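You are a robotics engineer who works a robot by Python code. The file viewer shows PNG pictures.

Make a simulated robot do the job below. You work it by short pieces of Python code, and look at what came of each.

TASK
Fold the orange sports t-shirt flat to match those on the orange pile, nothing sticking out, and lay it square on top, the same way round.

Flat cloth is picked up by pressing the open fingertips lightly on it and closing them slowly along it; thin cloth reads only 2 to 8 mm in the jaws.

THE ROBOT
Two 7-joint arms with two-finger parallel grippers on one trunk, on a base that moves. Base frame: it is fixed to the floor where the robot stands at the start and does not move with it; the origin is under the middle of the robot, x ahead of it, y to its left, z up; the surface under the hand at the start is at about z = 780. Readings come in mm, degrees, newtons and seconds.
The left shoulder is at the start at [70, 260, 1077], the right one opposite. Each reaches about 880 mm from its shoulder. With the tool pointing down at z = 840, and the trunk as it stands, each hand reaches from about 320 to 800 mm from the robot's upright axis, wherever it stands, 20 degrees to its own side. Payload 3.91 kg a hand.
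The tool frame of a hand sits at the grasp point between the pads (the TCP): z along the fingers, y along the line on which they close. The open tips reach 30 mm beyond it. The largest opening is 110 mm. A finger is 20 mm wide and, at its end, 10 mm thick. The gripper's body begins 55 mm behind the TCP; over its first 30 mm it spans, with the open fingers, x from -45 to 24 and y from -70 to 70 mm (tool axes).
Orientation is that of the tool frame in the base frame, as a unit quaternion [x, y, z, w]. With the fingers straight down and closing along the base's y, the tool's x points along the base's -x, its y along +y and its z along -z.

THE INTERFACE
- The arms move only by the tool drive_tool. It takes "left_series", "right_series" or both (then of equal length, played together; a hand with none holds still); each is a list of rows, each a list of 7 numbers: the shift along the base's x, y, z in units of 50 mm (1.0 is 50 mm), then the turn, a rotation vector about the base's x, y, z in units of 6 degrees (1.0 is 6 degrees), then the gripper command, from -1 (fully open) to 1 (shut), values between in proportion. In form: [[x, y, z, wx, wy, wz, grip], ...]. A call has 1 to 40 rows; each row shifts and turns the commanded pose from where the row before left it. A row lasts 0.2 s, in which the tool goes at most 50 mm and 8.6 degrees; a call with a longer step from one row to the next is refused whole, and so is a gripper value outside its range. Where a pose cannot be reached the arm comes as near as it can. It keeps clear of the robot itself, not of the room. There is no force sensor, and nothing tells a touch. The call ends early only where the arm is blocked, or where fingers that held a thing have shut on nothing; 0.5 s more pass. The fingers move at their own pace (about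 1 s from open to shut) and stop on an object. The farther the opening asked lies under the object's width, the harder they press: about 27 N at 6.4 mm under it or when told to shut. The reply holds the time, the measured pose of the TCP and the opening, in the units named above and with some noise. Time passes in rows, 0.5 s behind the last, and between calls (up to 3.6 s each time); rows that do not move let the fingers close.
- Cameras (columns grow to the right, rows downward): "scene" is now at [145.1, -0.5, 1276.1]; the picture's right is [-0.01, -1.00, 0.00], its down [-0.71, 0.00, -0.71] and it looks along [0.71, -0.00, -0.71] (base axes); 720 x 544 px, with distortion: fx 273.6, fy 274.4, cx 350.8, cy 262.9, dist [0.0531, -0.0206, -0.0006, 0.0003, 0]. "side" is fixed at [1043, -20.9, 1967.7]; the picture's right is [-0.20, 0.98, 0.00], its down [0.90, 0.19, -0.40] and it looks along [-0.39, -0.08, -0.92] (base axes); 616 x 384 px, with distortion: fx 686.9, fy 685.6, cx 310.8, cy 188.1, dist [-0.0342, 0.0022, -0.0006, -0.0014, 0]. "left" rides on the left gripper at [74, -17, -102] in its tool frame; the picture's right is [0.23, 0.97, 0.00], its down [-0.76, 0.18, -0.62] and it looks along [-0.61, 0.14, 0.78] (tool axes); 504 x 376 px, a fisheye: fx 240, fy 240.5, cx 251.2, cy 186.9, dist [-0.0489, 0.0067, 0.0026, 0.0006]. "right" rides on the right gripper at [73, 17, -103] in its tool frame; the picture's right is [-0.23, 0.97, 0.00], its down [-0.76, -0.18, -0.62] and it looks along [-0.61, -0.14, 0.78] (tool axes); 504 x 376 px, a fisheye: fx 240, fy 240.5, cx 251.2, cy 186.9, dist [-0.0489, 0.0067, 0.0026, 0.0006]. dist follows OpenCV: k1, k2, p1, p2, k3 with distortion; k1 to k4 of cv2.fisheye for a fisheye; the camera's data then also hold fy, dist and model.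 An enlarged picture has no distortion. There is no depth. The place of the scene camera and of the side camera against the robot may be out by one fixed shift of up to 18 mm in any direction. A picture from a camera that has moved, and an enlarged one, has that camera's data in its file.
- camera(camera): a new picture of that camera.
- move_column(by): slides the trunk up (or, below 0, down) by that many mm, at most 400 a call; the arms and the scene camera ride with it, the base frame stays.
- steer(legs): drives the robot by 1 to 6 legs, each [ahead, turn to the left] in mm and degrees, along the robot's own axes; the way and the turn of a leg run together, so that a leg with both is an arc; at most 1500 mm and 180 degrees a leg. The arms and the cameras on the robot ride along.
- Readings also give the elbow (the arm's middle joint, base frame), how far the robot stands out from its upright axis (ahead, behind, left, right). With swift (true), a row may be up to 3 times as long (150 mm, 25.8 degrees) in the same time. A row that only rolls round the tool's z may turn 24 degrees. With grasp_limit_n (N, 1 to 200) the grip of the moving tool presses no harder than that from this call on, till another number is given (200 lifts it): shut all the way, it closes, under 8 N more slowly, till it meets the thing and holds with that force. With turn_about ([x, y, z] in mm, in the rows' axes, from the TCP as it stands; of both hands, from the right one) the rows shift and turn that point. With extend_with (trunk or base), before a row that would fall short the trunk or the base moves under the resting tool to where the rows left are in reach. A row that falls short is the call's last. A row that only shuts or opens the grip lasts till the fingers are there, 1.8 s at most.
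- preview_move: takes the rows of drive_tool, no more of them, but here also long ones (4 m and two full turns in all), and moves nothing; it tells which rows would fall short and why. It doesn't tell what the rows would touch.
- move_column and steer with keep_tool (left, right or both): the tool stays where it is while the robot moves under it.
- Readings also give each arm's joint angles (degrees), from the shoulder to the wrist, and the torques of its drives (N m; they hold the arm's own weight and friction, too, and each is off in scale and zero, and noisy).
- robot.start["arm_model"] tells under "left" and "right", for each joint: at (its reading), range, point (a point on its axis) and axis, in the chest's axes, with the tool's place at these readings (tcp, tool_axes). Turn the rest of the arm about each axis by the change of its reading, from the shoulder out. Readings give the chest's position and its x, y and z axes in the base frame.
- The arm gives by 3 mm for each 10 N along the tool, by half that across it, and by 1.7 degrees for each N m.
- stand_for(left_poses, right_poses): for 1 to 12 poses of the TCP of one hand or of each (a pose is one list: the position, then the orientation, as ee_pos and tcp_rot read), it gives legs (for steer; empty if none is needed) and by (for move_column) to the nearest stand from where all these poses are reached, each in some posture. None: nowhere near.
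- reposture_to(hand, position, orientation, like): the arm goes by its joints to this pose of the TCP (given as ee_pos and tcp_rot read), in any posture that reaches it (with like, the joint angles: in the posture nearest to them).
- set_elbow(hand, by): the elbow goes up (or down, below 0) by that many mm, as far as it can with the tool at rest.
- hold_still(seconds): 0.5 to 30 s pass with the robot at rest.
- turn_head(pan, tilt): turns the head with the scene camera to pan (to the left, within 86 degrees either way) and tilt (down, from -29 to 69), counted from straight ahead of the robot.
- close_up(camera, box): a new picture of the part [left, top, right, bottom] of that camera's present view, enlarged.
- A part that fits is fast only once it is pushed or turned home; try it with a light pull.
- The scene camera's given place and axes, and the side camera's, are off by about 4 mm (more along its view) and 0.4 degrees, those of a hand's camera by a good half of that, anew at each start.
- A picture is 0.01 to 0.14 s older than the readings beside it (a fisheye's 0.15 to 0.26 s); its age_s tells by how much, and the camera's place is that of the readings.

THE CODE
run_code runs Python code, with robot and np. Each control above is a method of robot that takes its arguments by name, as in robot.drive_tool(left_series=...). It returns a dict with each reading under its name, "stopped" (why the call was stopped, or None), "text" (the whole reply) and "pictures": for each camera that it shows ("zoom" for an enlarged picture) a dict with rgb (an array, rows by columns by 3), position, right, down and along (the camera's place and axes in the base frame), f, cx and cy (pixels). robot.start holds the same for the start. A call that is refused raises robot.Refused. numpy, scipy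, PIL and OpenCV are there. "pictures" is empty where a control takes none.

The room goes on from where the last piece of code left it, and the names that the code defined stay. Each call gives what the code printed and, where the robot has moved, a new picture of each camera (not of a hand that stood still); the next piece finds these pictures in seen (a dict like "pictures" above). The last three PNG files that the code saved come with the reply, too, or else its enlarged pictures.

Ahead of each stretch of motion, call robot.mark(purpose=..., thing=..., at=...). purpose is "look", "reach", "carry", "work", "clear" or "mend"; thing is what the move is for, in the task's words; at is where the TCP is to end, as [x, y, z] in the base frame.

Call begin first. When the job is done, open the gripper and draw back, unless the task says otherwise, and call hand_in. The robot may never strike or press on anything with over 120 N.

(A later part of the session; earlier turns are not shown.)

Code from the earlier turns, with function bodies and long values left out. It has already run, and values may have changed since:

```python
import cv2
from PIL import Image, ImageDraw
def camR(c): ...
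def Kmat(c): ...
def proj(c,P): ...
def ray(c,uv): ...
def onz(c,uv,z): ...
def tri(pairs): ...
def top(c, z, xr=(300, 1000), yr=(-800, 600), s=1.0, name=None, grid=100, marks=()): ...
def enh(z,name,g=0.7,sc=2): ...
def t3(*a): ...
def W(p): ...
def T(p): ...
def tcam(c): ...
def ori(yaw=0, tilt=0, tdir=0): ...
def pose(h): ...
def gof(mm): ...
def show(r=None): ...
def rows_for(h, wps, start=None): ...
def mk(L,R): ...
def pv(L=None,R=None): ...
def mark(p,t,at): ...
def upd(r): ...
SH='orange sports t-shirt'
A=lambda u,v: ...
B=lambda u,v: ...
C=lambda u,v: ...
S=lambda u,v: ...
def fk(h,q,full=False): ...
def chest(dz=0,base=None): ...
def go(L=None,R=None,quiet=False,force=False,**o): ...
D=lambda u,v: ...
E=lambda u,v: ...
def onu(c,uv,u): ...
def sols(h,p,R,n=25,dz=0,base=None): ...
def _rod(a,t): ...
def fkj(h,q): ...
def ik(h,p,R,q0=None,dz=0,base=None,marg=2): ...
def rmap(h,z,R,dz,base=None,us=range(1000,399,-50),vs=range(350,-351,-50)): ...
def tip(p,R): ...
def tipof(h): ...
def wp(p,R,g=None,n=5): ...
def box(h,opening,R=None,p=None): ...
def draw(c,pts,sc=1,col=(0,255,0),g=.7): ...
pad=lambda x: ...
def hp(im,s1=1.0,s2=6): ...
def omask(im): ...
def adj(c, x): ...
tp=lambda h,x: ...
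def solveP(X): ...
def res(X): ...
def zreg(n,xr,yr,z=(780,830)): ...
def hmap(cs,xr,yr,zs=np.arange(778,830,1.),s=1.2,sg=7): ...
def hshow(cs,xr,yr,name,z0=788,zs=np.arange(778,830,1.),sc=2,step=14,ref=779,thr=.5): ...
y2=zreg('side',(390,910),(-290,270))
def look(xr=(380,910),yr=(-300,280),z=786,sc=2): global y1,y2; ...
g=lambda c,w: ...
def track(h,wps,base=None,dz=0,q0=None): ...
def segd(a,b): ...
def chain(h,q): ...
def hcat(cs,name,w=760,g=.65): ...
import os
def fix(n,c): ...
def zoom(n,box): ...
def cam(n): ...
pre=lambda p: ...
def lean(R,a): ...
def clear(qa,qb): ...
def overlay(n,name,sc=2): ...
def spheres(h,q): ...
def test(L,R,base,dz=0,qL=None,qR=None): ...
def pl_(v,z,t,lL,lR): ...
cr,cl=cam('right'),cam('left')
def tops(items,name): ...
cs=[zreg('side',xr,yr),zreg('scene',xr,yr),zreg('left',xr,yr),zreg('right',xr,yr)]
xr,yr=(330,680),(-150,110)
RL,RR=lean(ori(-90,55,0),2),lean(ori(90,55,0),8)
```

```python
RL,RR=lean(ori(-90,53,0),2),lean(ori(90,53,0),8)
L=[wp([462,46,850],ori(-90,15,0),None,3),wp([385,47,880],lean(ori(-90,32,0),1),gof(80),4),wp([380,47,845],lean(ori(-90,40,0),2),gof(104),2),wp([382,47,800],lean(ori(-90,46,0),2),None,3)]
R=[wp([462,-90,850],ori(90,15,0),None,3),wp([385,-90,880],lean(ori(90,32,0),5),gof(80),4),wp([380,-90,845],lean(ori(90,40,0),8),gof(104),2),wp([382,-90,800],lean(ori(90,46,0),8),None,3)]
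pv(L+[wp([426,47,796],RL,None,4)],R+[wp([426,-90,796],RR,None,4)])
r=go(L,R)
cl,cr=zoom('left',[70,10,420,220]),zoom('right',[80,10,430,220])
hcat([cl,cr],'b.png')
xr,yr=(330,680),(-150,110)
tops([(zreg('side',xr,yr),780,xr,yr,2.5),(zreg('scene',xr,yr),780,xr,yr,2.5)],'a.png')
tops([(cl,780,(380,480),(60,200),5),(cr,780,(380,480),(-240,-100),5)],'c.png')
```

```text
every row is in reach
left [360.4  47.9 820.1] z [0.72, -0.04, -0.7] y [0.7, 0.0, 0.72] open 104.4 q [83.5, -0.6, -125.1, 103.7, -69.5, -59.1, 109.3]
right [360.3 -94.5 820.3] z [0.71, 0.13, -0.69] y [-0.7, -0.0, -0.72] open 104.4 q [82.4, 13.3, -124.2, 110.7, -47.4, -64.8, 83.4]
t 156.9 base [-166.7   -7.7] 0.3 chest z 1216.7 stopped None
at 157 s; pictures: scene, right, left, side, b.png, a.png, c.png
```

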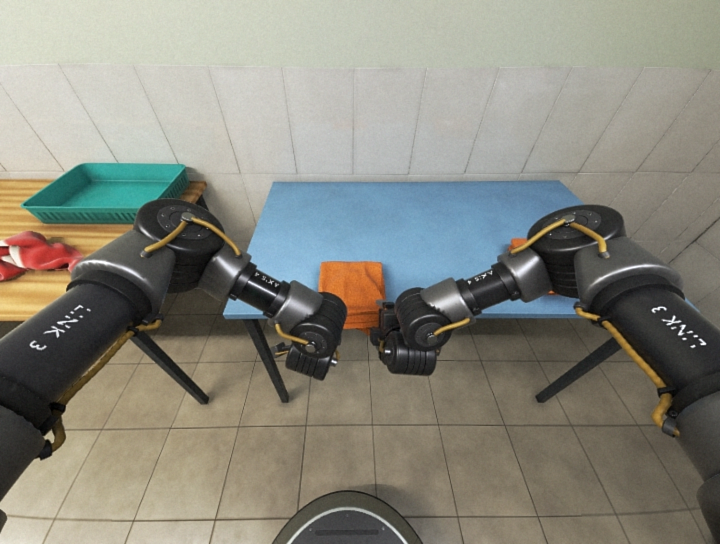

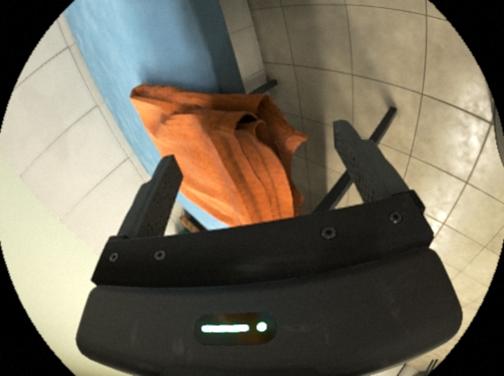

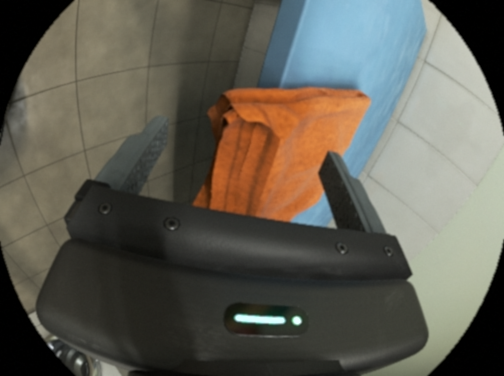

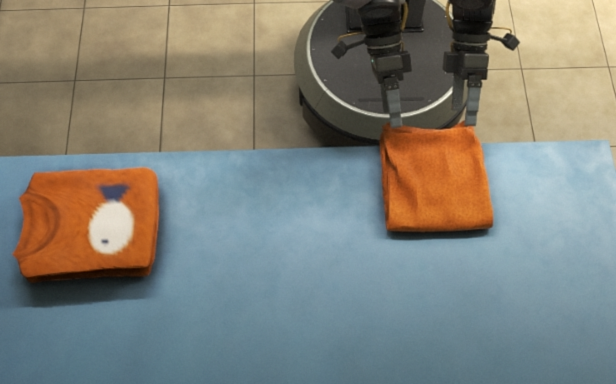

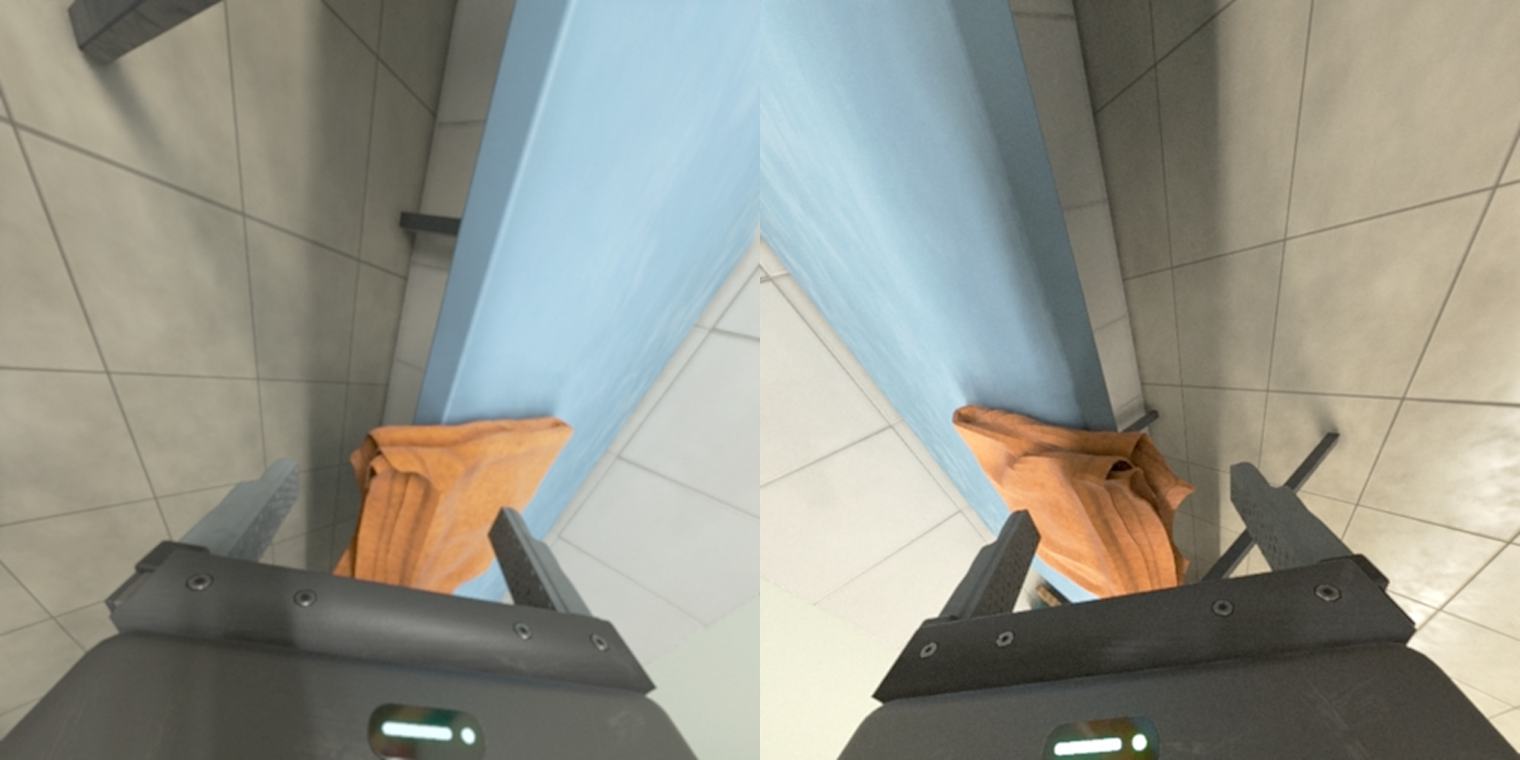

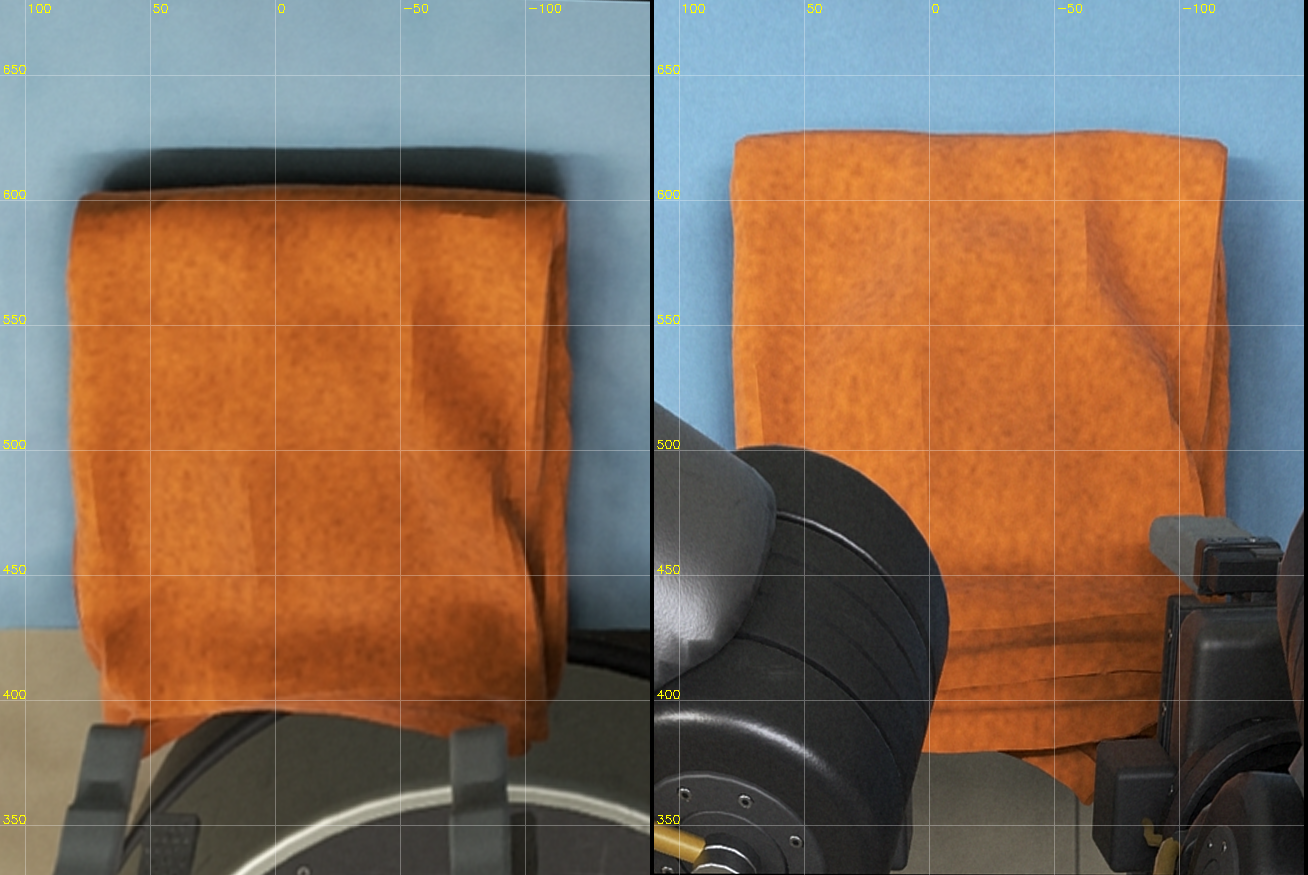

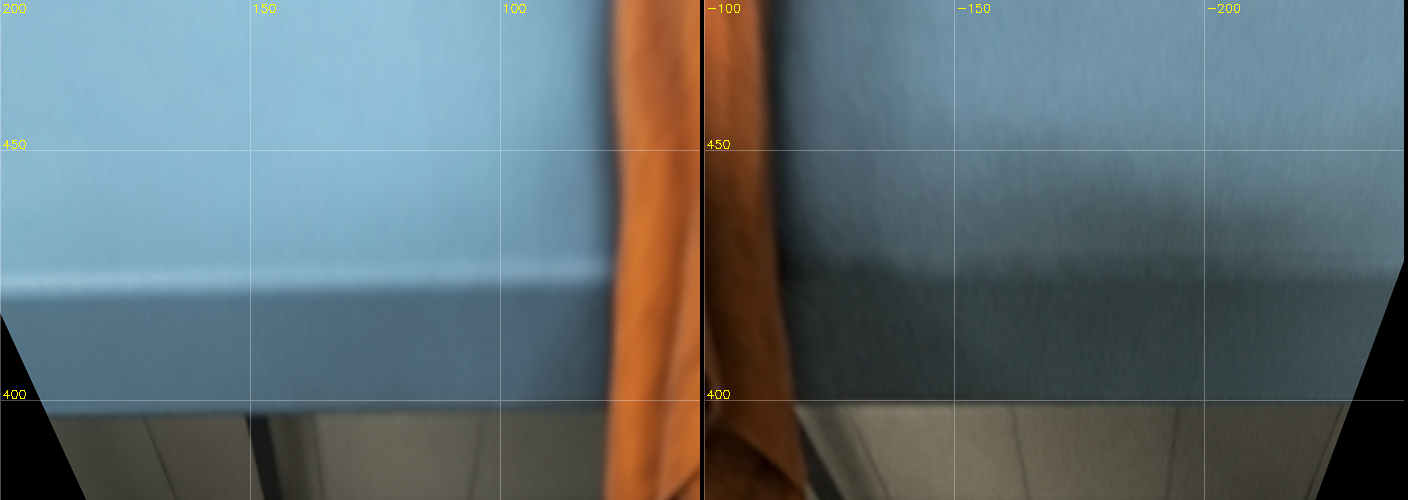

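```python
r=go([wp([425,47,796],RL,gof(92),4),wp([427,47,791],RL,1,8),(None,None,1,1)],[wp([425,-90,796],RR,gof(92),4),wp([427,-90,791],RR,1,8),(None,None,1,1)])
hcat([zoom('left',[140,20,380,220]),zoom('right',[120,20,360,220])],'b.png')
hcat([zoom('side',[360,95,520,245]),zoom('scene',[305,250,405,350])],'a.png')
```

```text
left [402.7  48.2 809.9] z [0.8, -0.03, -0.6] y [0.6, -0.0, 0.8] open 8.1 q [81.5, 0.7, -127.6, 96.0, -56.3, -65.3, 95.3]
right [402.6 -94.  809.5] z [0.8, 0.14, -0.59] y [-0.59, 0.0, -0.8] open 8.7 q [82.2, 13.3, -132.5, 103.5, -19.3, -67.6, 61.5]
t 162.6 base [-166.7   -7.7] 0.3 chest z 1216.2 stopped None
at 163 s; pictures: scene, right, left, side, b.png, a.png
```

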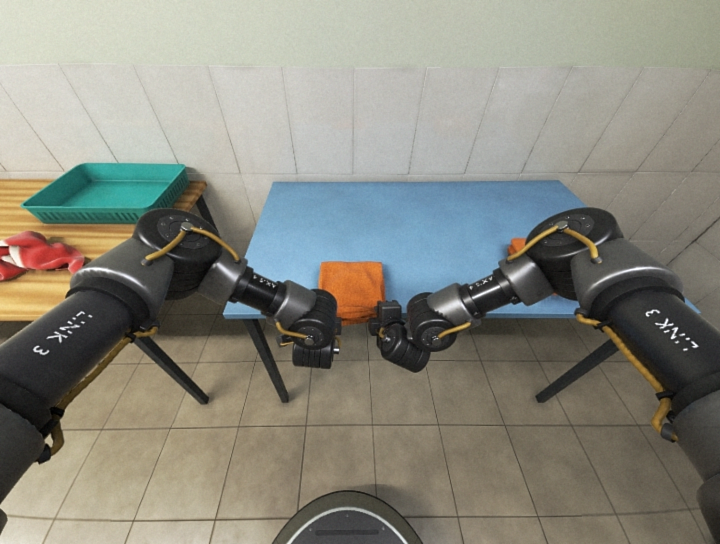

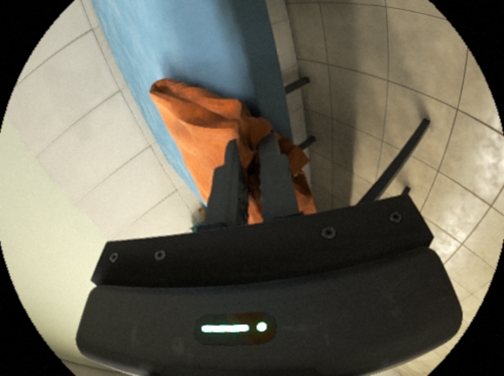

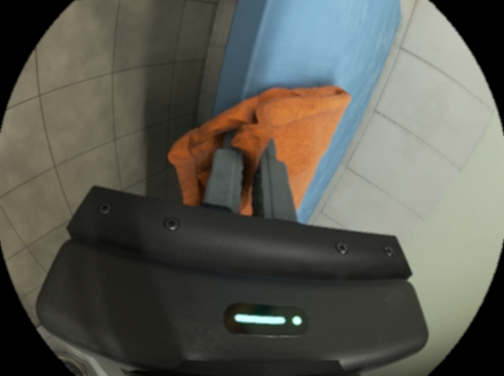

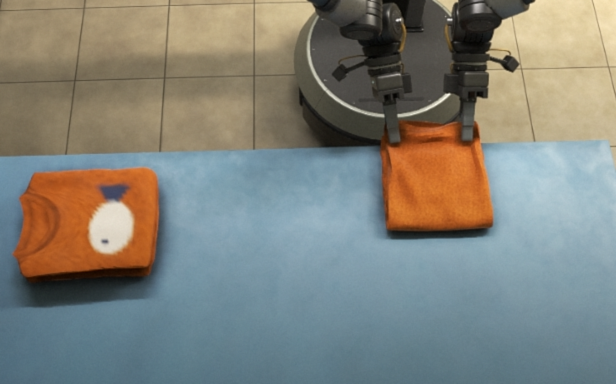

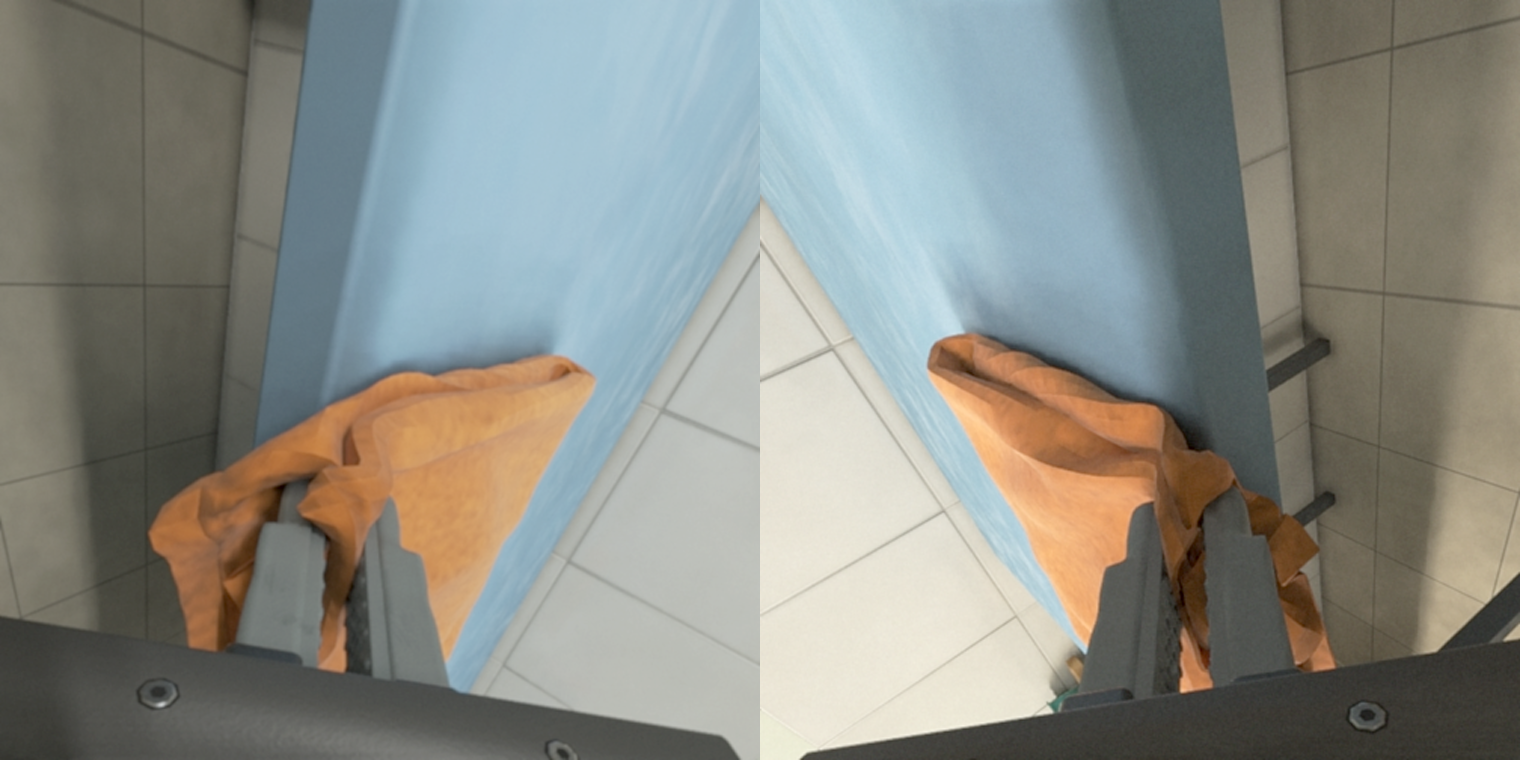

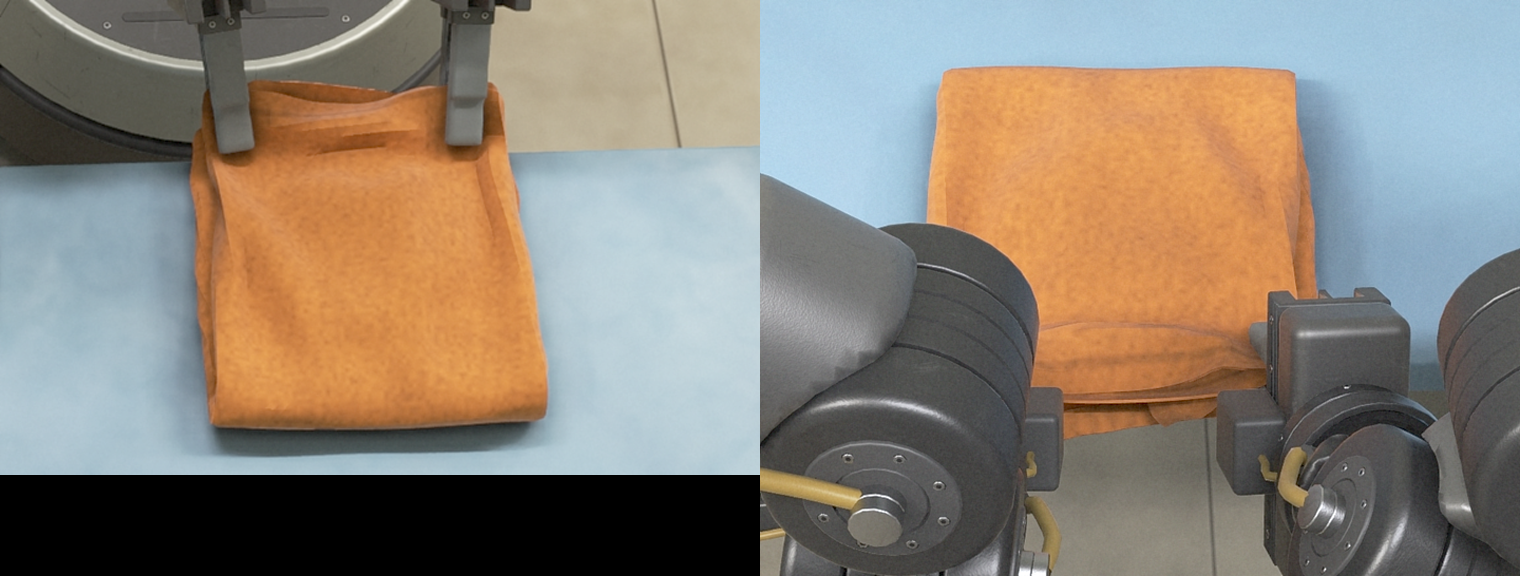

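```python
hcat([zoom('left',[160,95,310,220]),zoom('right',[200,95,340,220])],'b.png',w=800,g=.5)
hcat([zoom('scene',[320,295,400,350])],'a.png',w=1200,g=.6)
# shoulder and collar before the grip
def lb(u,v): return (cl,[u*504/760,v*504/760])
def rb(u,v): return (cr,[(u-760)*504/760,v*504/760])
sd=y2
for nm,o,vv in (('L shoulder corner',lb(367,432),64),('L collar tip',lb(350,458),37),('R shoulder corner',rb(1146,433),-110),('R collar tip',rb(1194,488),-69)):
    d=ray(*o)[0];p=o[0]['position'];print(nm,p+d*(vv-p[1])/d[1])
```

```text
L shoulder corner [393.   64.  753.9]
L collar tip [400.2  37.  733.7]
R shoulder corner [ 394.9 -110.   764.1]
R collar tip [376.3 -69.  749.3]
at 163 s; pictures: b.png, a.png
```

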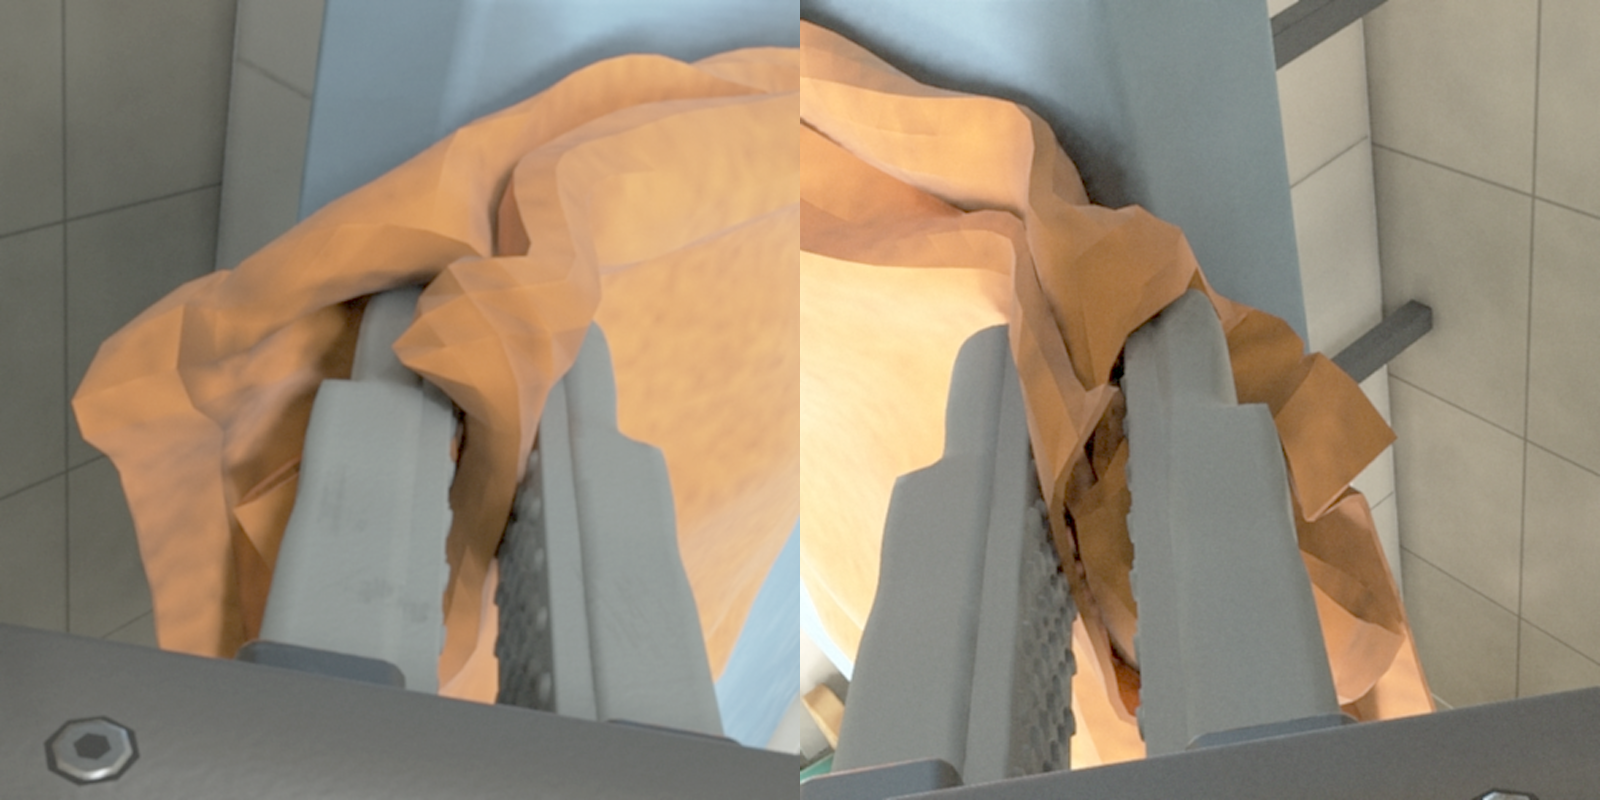

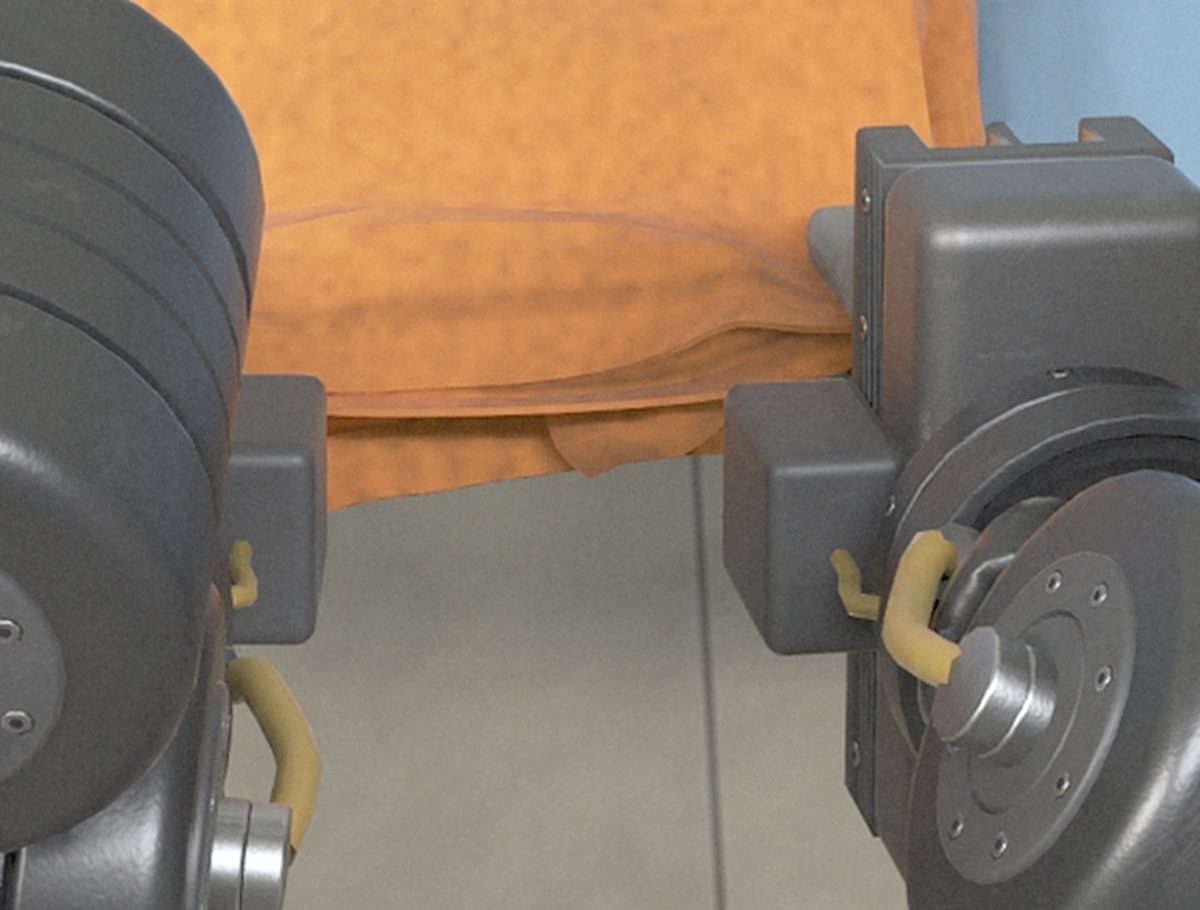

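```python
mark('mend',SH,[370,47,850])
RL2,RR2=lean(ori(-90,46,0),2),lean(ori(90,46,0),8)
r=go([wp([427,47,797],RL,gof(26),3),wp([385,47,822],RL2,None,4),wp([378,47,835],RL2,gof(50),2)],[wp([427,-90,797],RR,gof(26),3),wp([385,-90,822],RR2,None,4),wp([378,-90,835],RR2,gof(50),2)])
cl,cr=zoom('left',[120,20,380,220]),zoom('right',[120,20,380,220])
hcat([cl,cr],'b.png',w=800,g=.55)
cs,cd=zoom('scene',[305,250,405,350]),zoom('side',[360,95,520,245])
hcat([cd,cs],'a.png',w=800)
```

```text
left [357.2  48.5 854.9] z [0.72, -0.03, -0.7] y [0.7, -0.0, 0.72] open 50.1 q [86.3, -0.6, -121.4, 108.4, -78.9, -56.8, 116.7]
right [357.  -94.2 855.2] z [0.71, 0.14, -0.69] y [-0.7, -0.0, -0.72] open 49.8 q [76.5, 18.3, -106.7, 114.9, -66.4, -66.3, 85.4]
t 165.1 base [-166.7   -7.7] 0.3 chest z 1216.1 stopped None
at 166 s; pictures: scene, right, left, side, b.png, a.png
```

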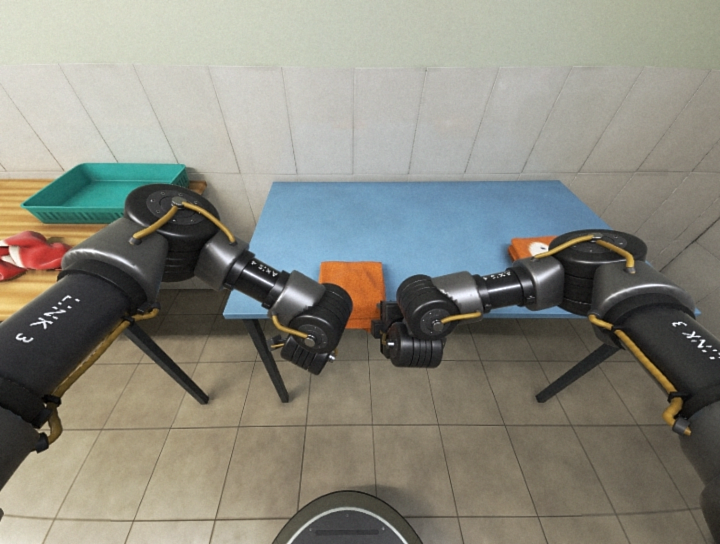

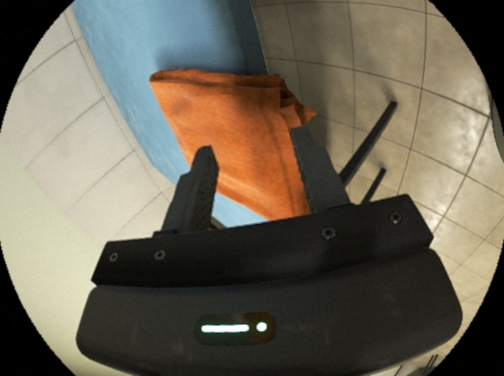

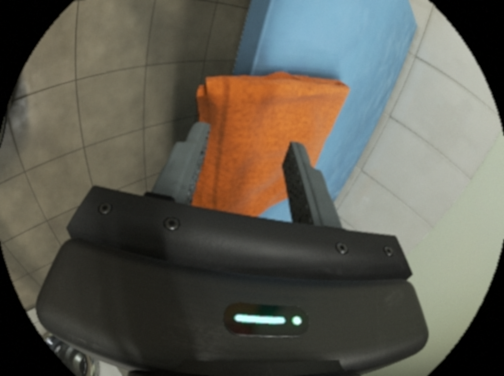

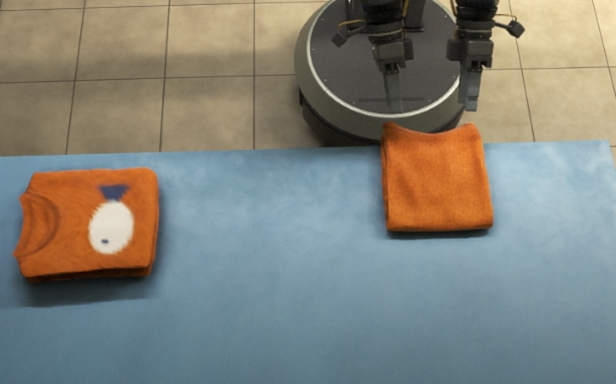

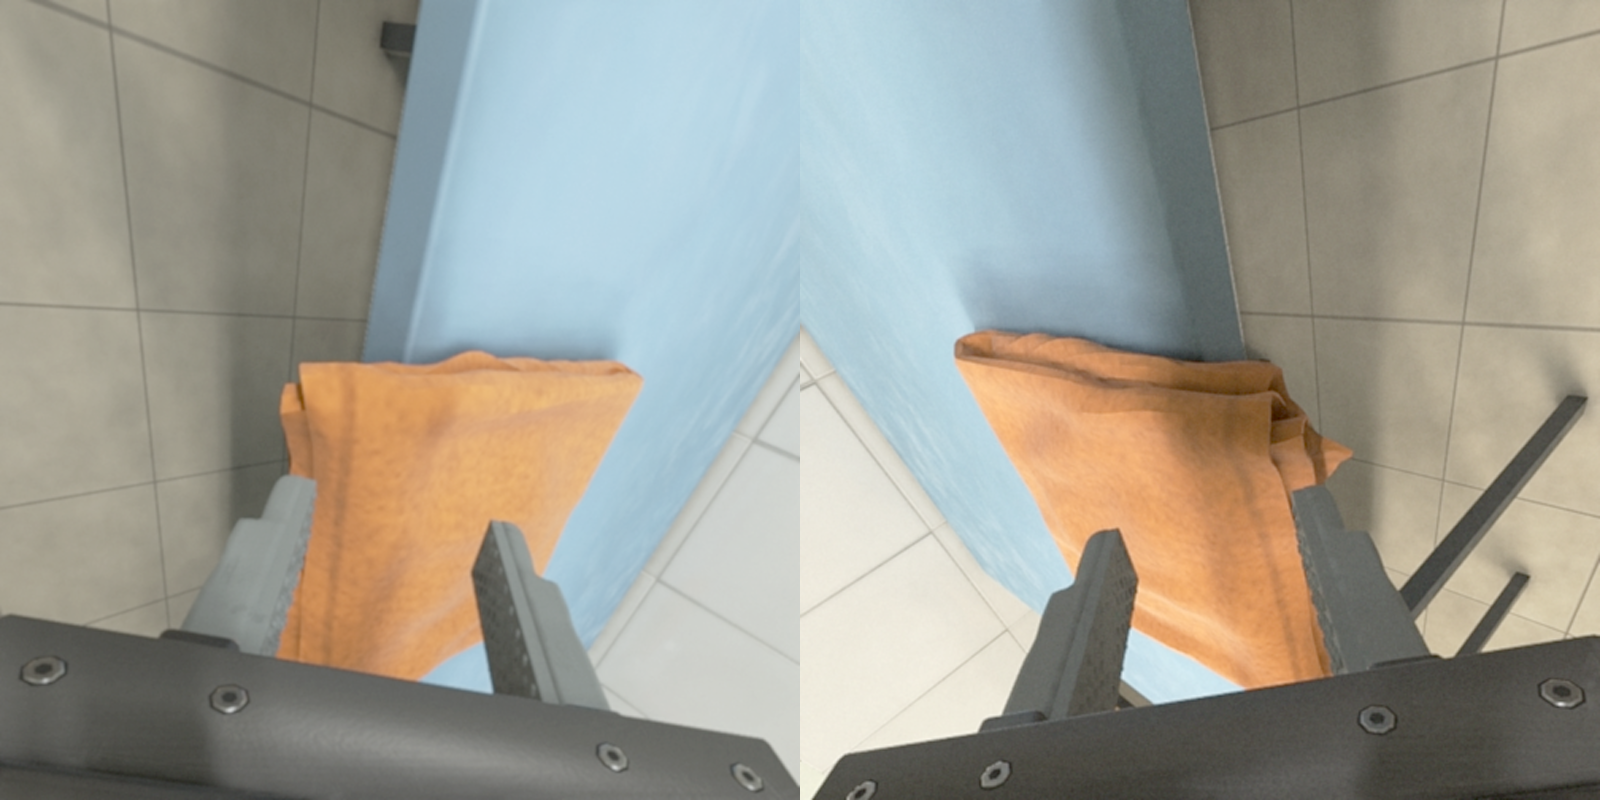

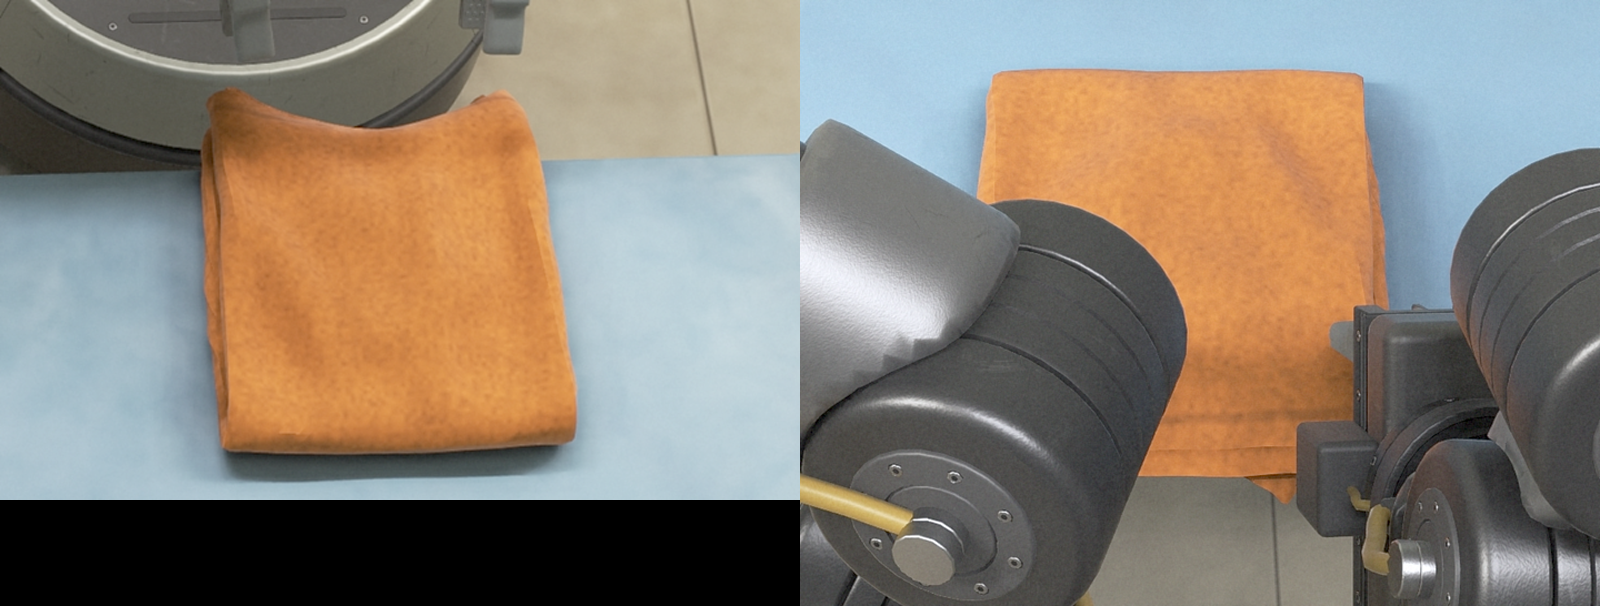

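```python
mark('mend',SH,[520,46,820])
A_,B_=ori(-90,18,0),ori(90,18,0)
r=go([wp([440,46,860],ori(-90,32,0),gof(15),3),wp([500,46,835],A_,gof(2),3),wp([503,46,791.5],A_,None,3),wp([525,46,791.5],A_,None,4),wp([525,46,845],A_,None,3),
      wp([400,48,885],lean(ori(-90,32,0),1),gof(90),4),wp([385,49,845],lean(ori(-90,42,0),2),gof(110),2),wp([385,50,800],lean(ori(-90,48,0),2),None,3)],
     [wp([440,-90,860],ori(90,32,0),gof(15),3),wp([500,-90,835],B_,gof(2),3),wp([503,-90,791.5],B_,None,3),wp([525,-90,791.5],B_,None,4),wp([525,-90,845],B_,None,3),
      wp([400,-90,885],lean(ori(90,32,0),5),gof(90),4),wp([385,-90,845],lean(ori(90,42,0),8),gof(110),2),wp([385,-90,800],lean(ori(90,48,0),8),None,3)])
cl,cr=zoom('left',[140,30,380,220]),zoom('right',[120,30,360,220])
hcat([cl,cr],'b.png',w=800,g=.55)
cs,cd=zoom('scene',[305,250,405,350]),zoom('side',[360,95,520,245])
hcat([cd,cs],'a.png',w=800)
```

```text
left [362.3  50.  819.7] z [0.74, -0.04, -0.67] y [0.67, 0.0, 0.74] open 109.5 q [84.2, -2.2, -128.2, 103.6, -69.3, -60.7, 112.5]
right [363.5 -94.6 820. ] z [0.73, 0.14, -0.66] y [-0.67, 0.0, -0.74] open 110.0 q [79.4, 16.0, -121.4, 110.5, -42.8, -68.2, 74.8]
t 171.8 base [-166.7   -7.7] 0.3 chest z 1217.0 stopped None
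at 172 s; pictures: scene, right, left, side, b.png, a.png
```

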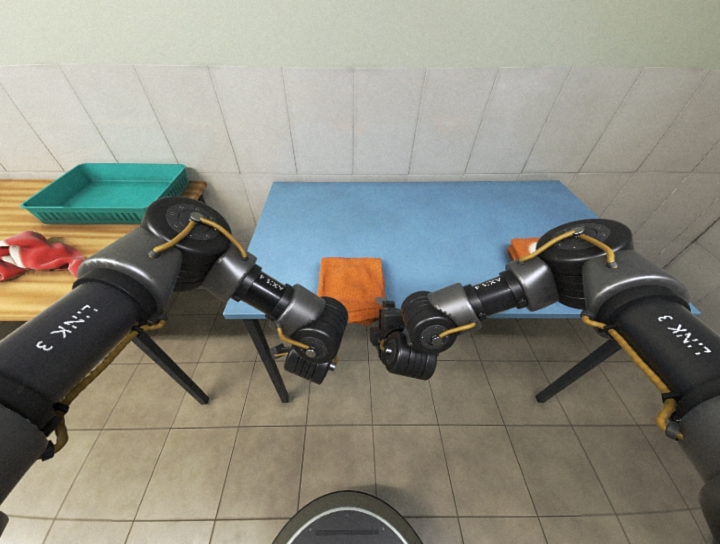

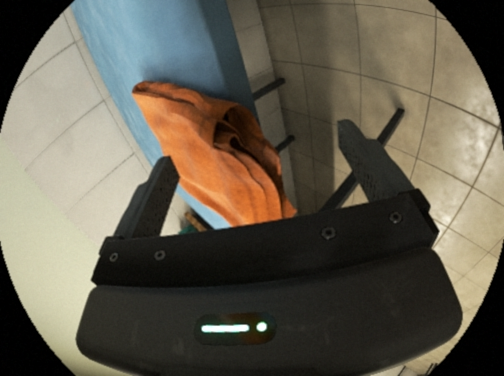

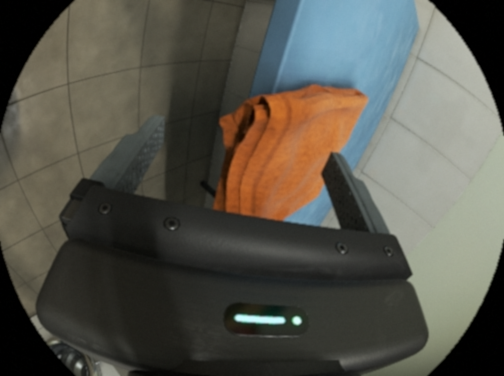

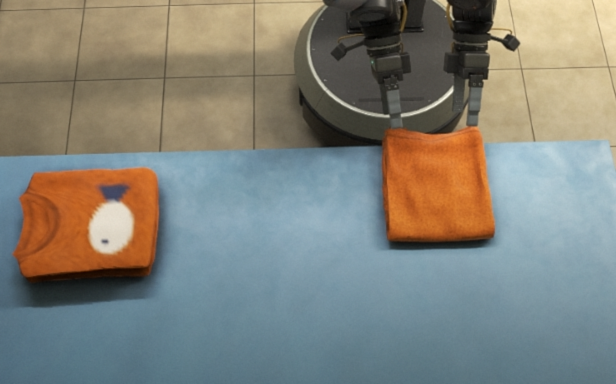

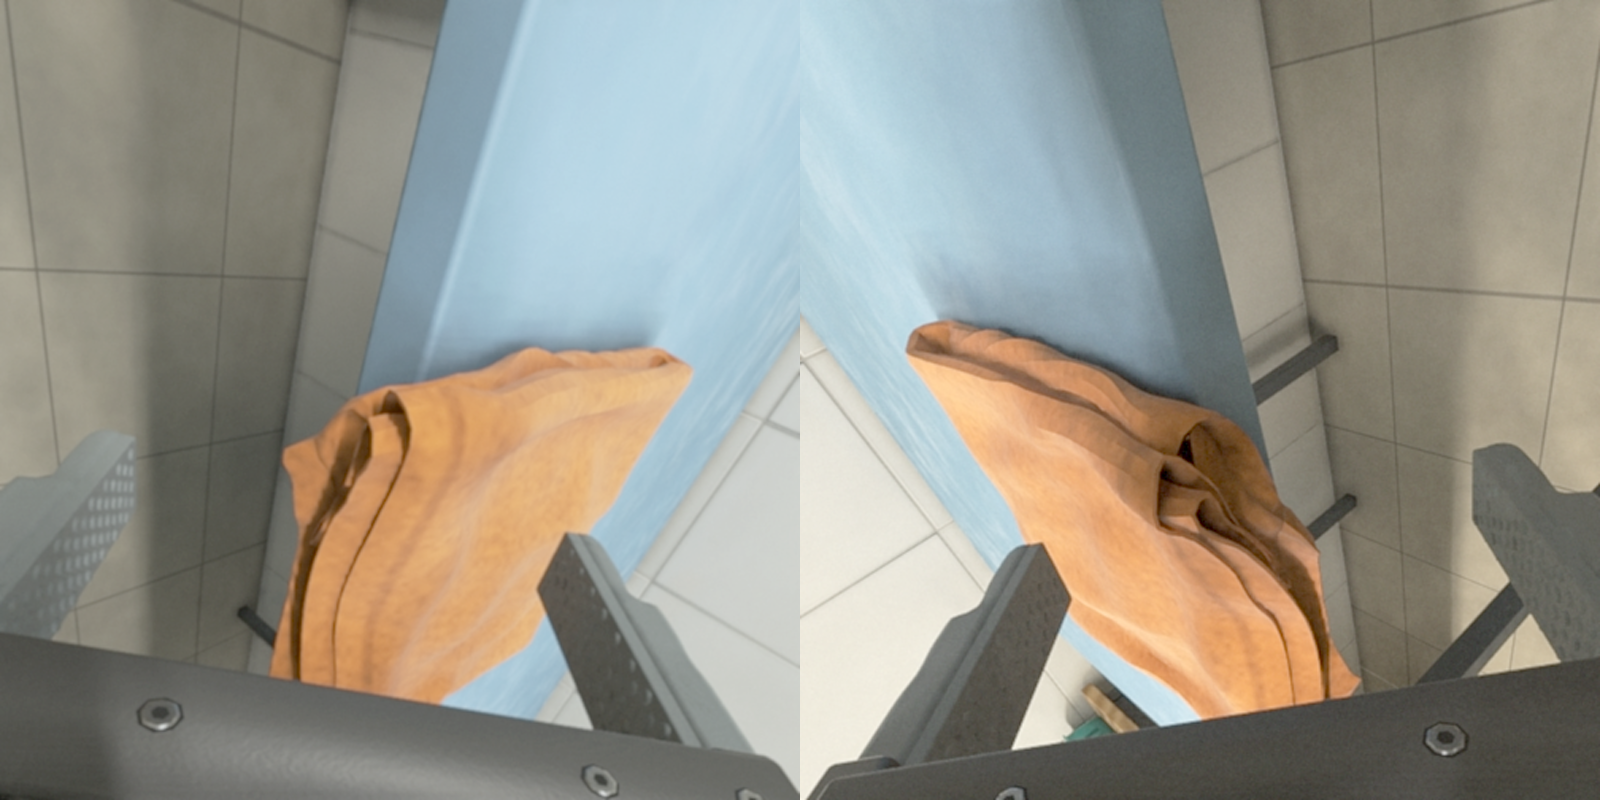

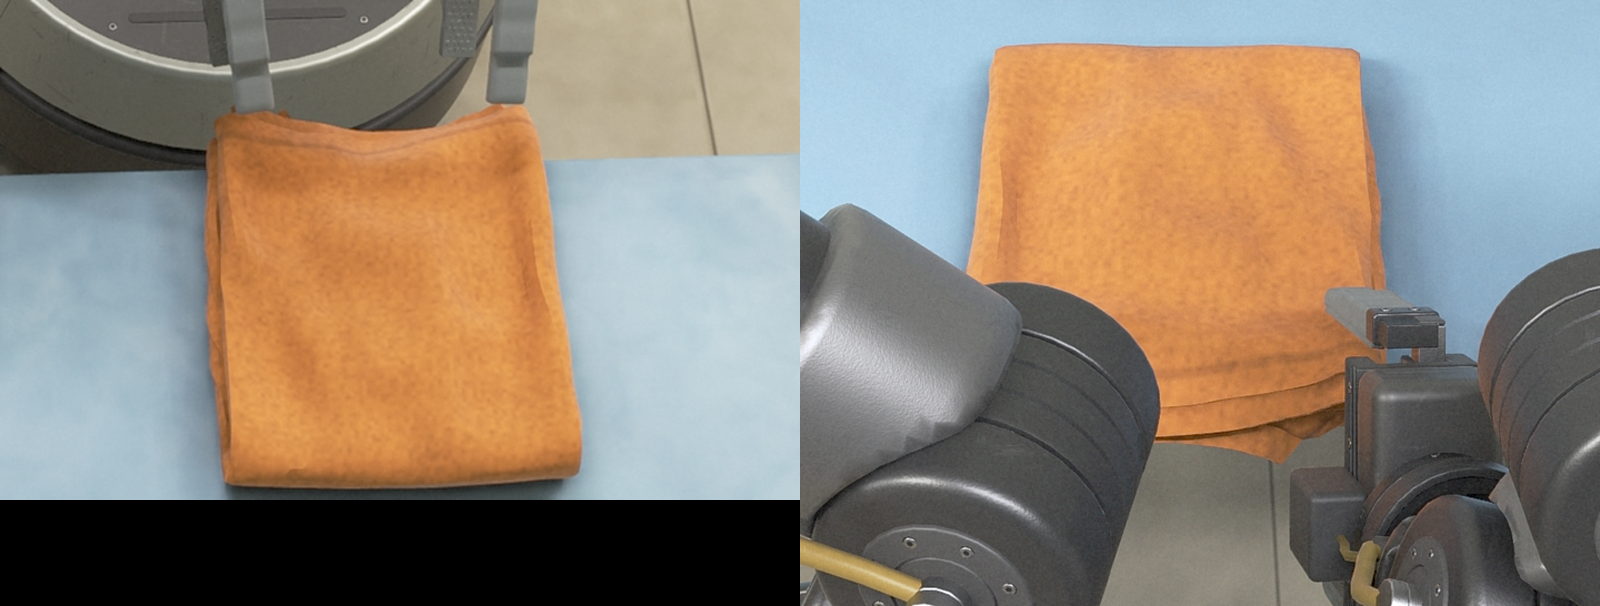

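```python
def lb(u,v): return (cl,[u*504/800,v*504/800])
def rb(u,v): return (cr,[(u-800)*504/800,v*504/800])
def onv(o,vv):
    d=ray(*o)[0];p=o[0]['position'];return p+d*(vv-p[1])/d[1]
for nm,o,vv in (('L shoulder corner',lb(350,400),63),('L collar base',lb(315,437),45),('L collar tip',lb(283,452),36),('L hem front',lb(405,410),60),('L hem back',lb(375,420),56),
                ('R shoulder corner',rb(1235,420),-108),('R collar base',rb(1278,500),-78),('R collar tip',rb(1318,548),-69),('R hem front',rb(1160,500),-102),('R hem back',rb(1200,505),-97)): print(nm,onv(o,vv))
print(t3(rb(1318,548),(cs,[(1283-800)*720/800,463*720/800])))
# sections at the finger planes
def sect(c,v,sc=6,ur=(350,480),zr=(720,850)):
    U,Z=np.meshgrid(np.arange(ur[0],ur[1],1/sc),np.arange(zr[1],zr[0],-1/sc));uv=proj(c,np.c_[U.ravel(),np.full(U.size,v),Z.ravel()]).reshape(*U.shape,2).astype(np.float32)
    im=cv2.remap((255*(c['rgb']/255.)**.6).astype(np.uint8),uv[...,0],uv[...,1],cv2.INTER_CUBIC)
    for u in range(ur[0],ur[1],10): cv2.line(im,((u-ur[0])*sc,0),((u-ur[0])*sc,im.shape[0]),(200,200,200),1);cv2.putText(im,str(u),((u-ur[0])*sc+1,12),0,.4,(255,255,0),1)
    for z in range(zr[0],zr[1],10): cv2.line(im,(0,(zr[1]-z)*sc),(im.shape[1],(zr[1]-z)*sc),(200,200,200),1);cv2.putText(im,str(z),(1,(zr[1]-z)*sc-2),0,.4,(255,255,0),1)
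    return im
Image.fromarray(np.hstack([sect(cl,58),sect(cr,-100)])).save('a.png')
```

```text
L shoulder corner [414.   63.  765.9]
L collar base [415.3  45.  754.1]
L collar tip [410.7  36.  745.4]
L hem front [435.1  60.  772.2]
L hem back [426.   56.  768.2]
R shoulder corner [ 405.9 -108.   782.1]
R collar base [403.5 -78.  775.8]
R collar tip [385.5 -69.  779.4]
R hem front [ 404.9 -102.   812.7]
R hem back [399.7 -97.  804.9]
[388.8 -65.2 776.3] [0.1, 0.1]
[388.8 -65.2 776.3]
at 172 s; pictures: a.png
```

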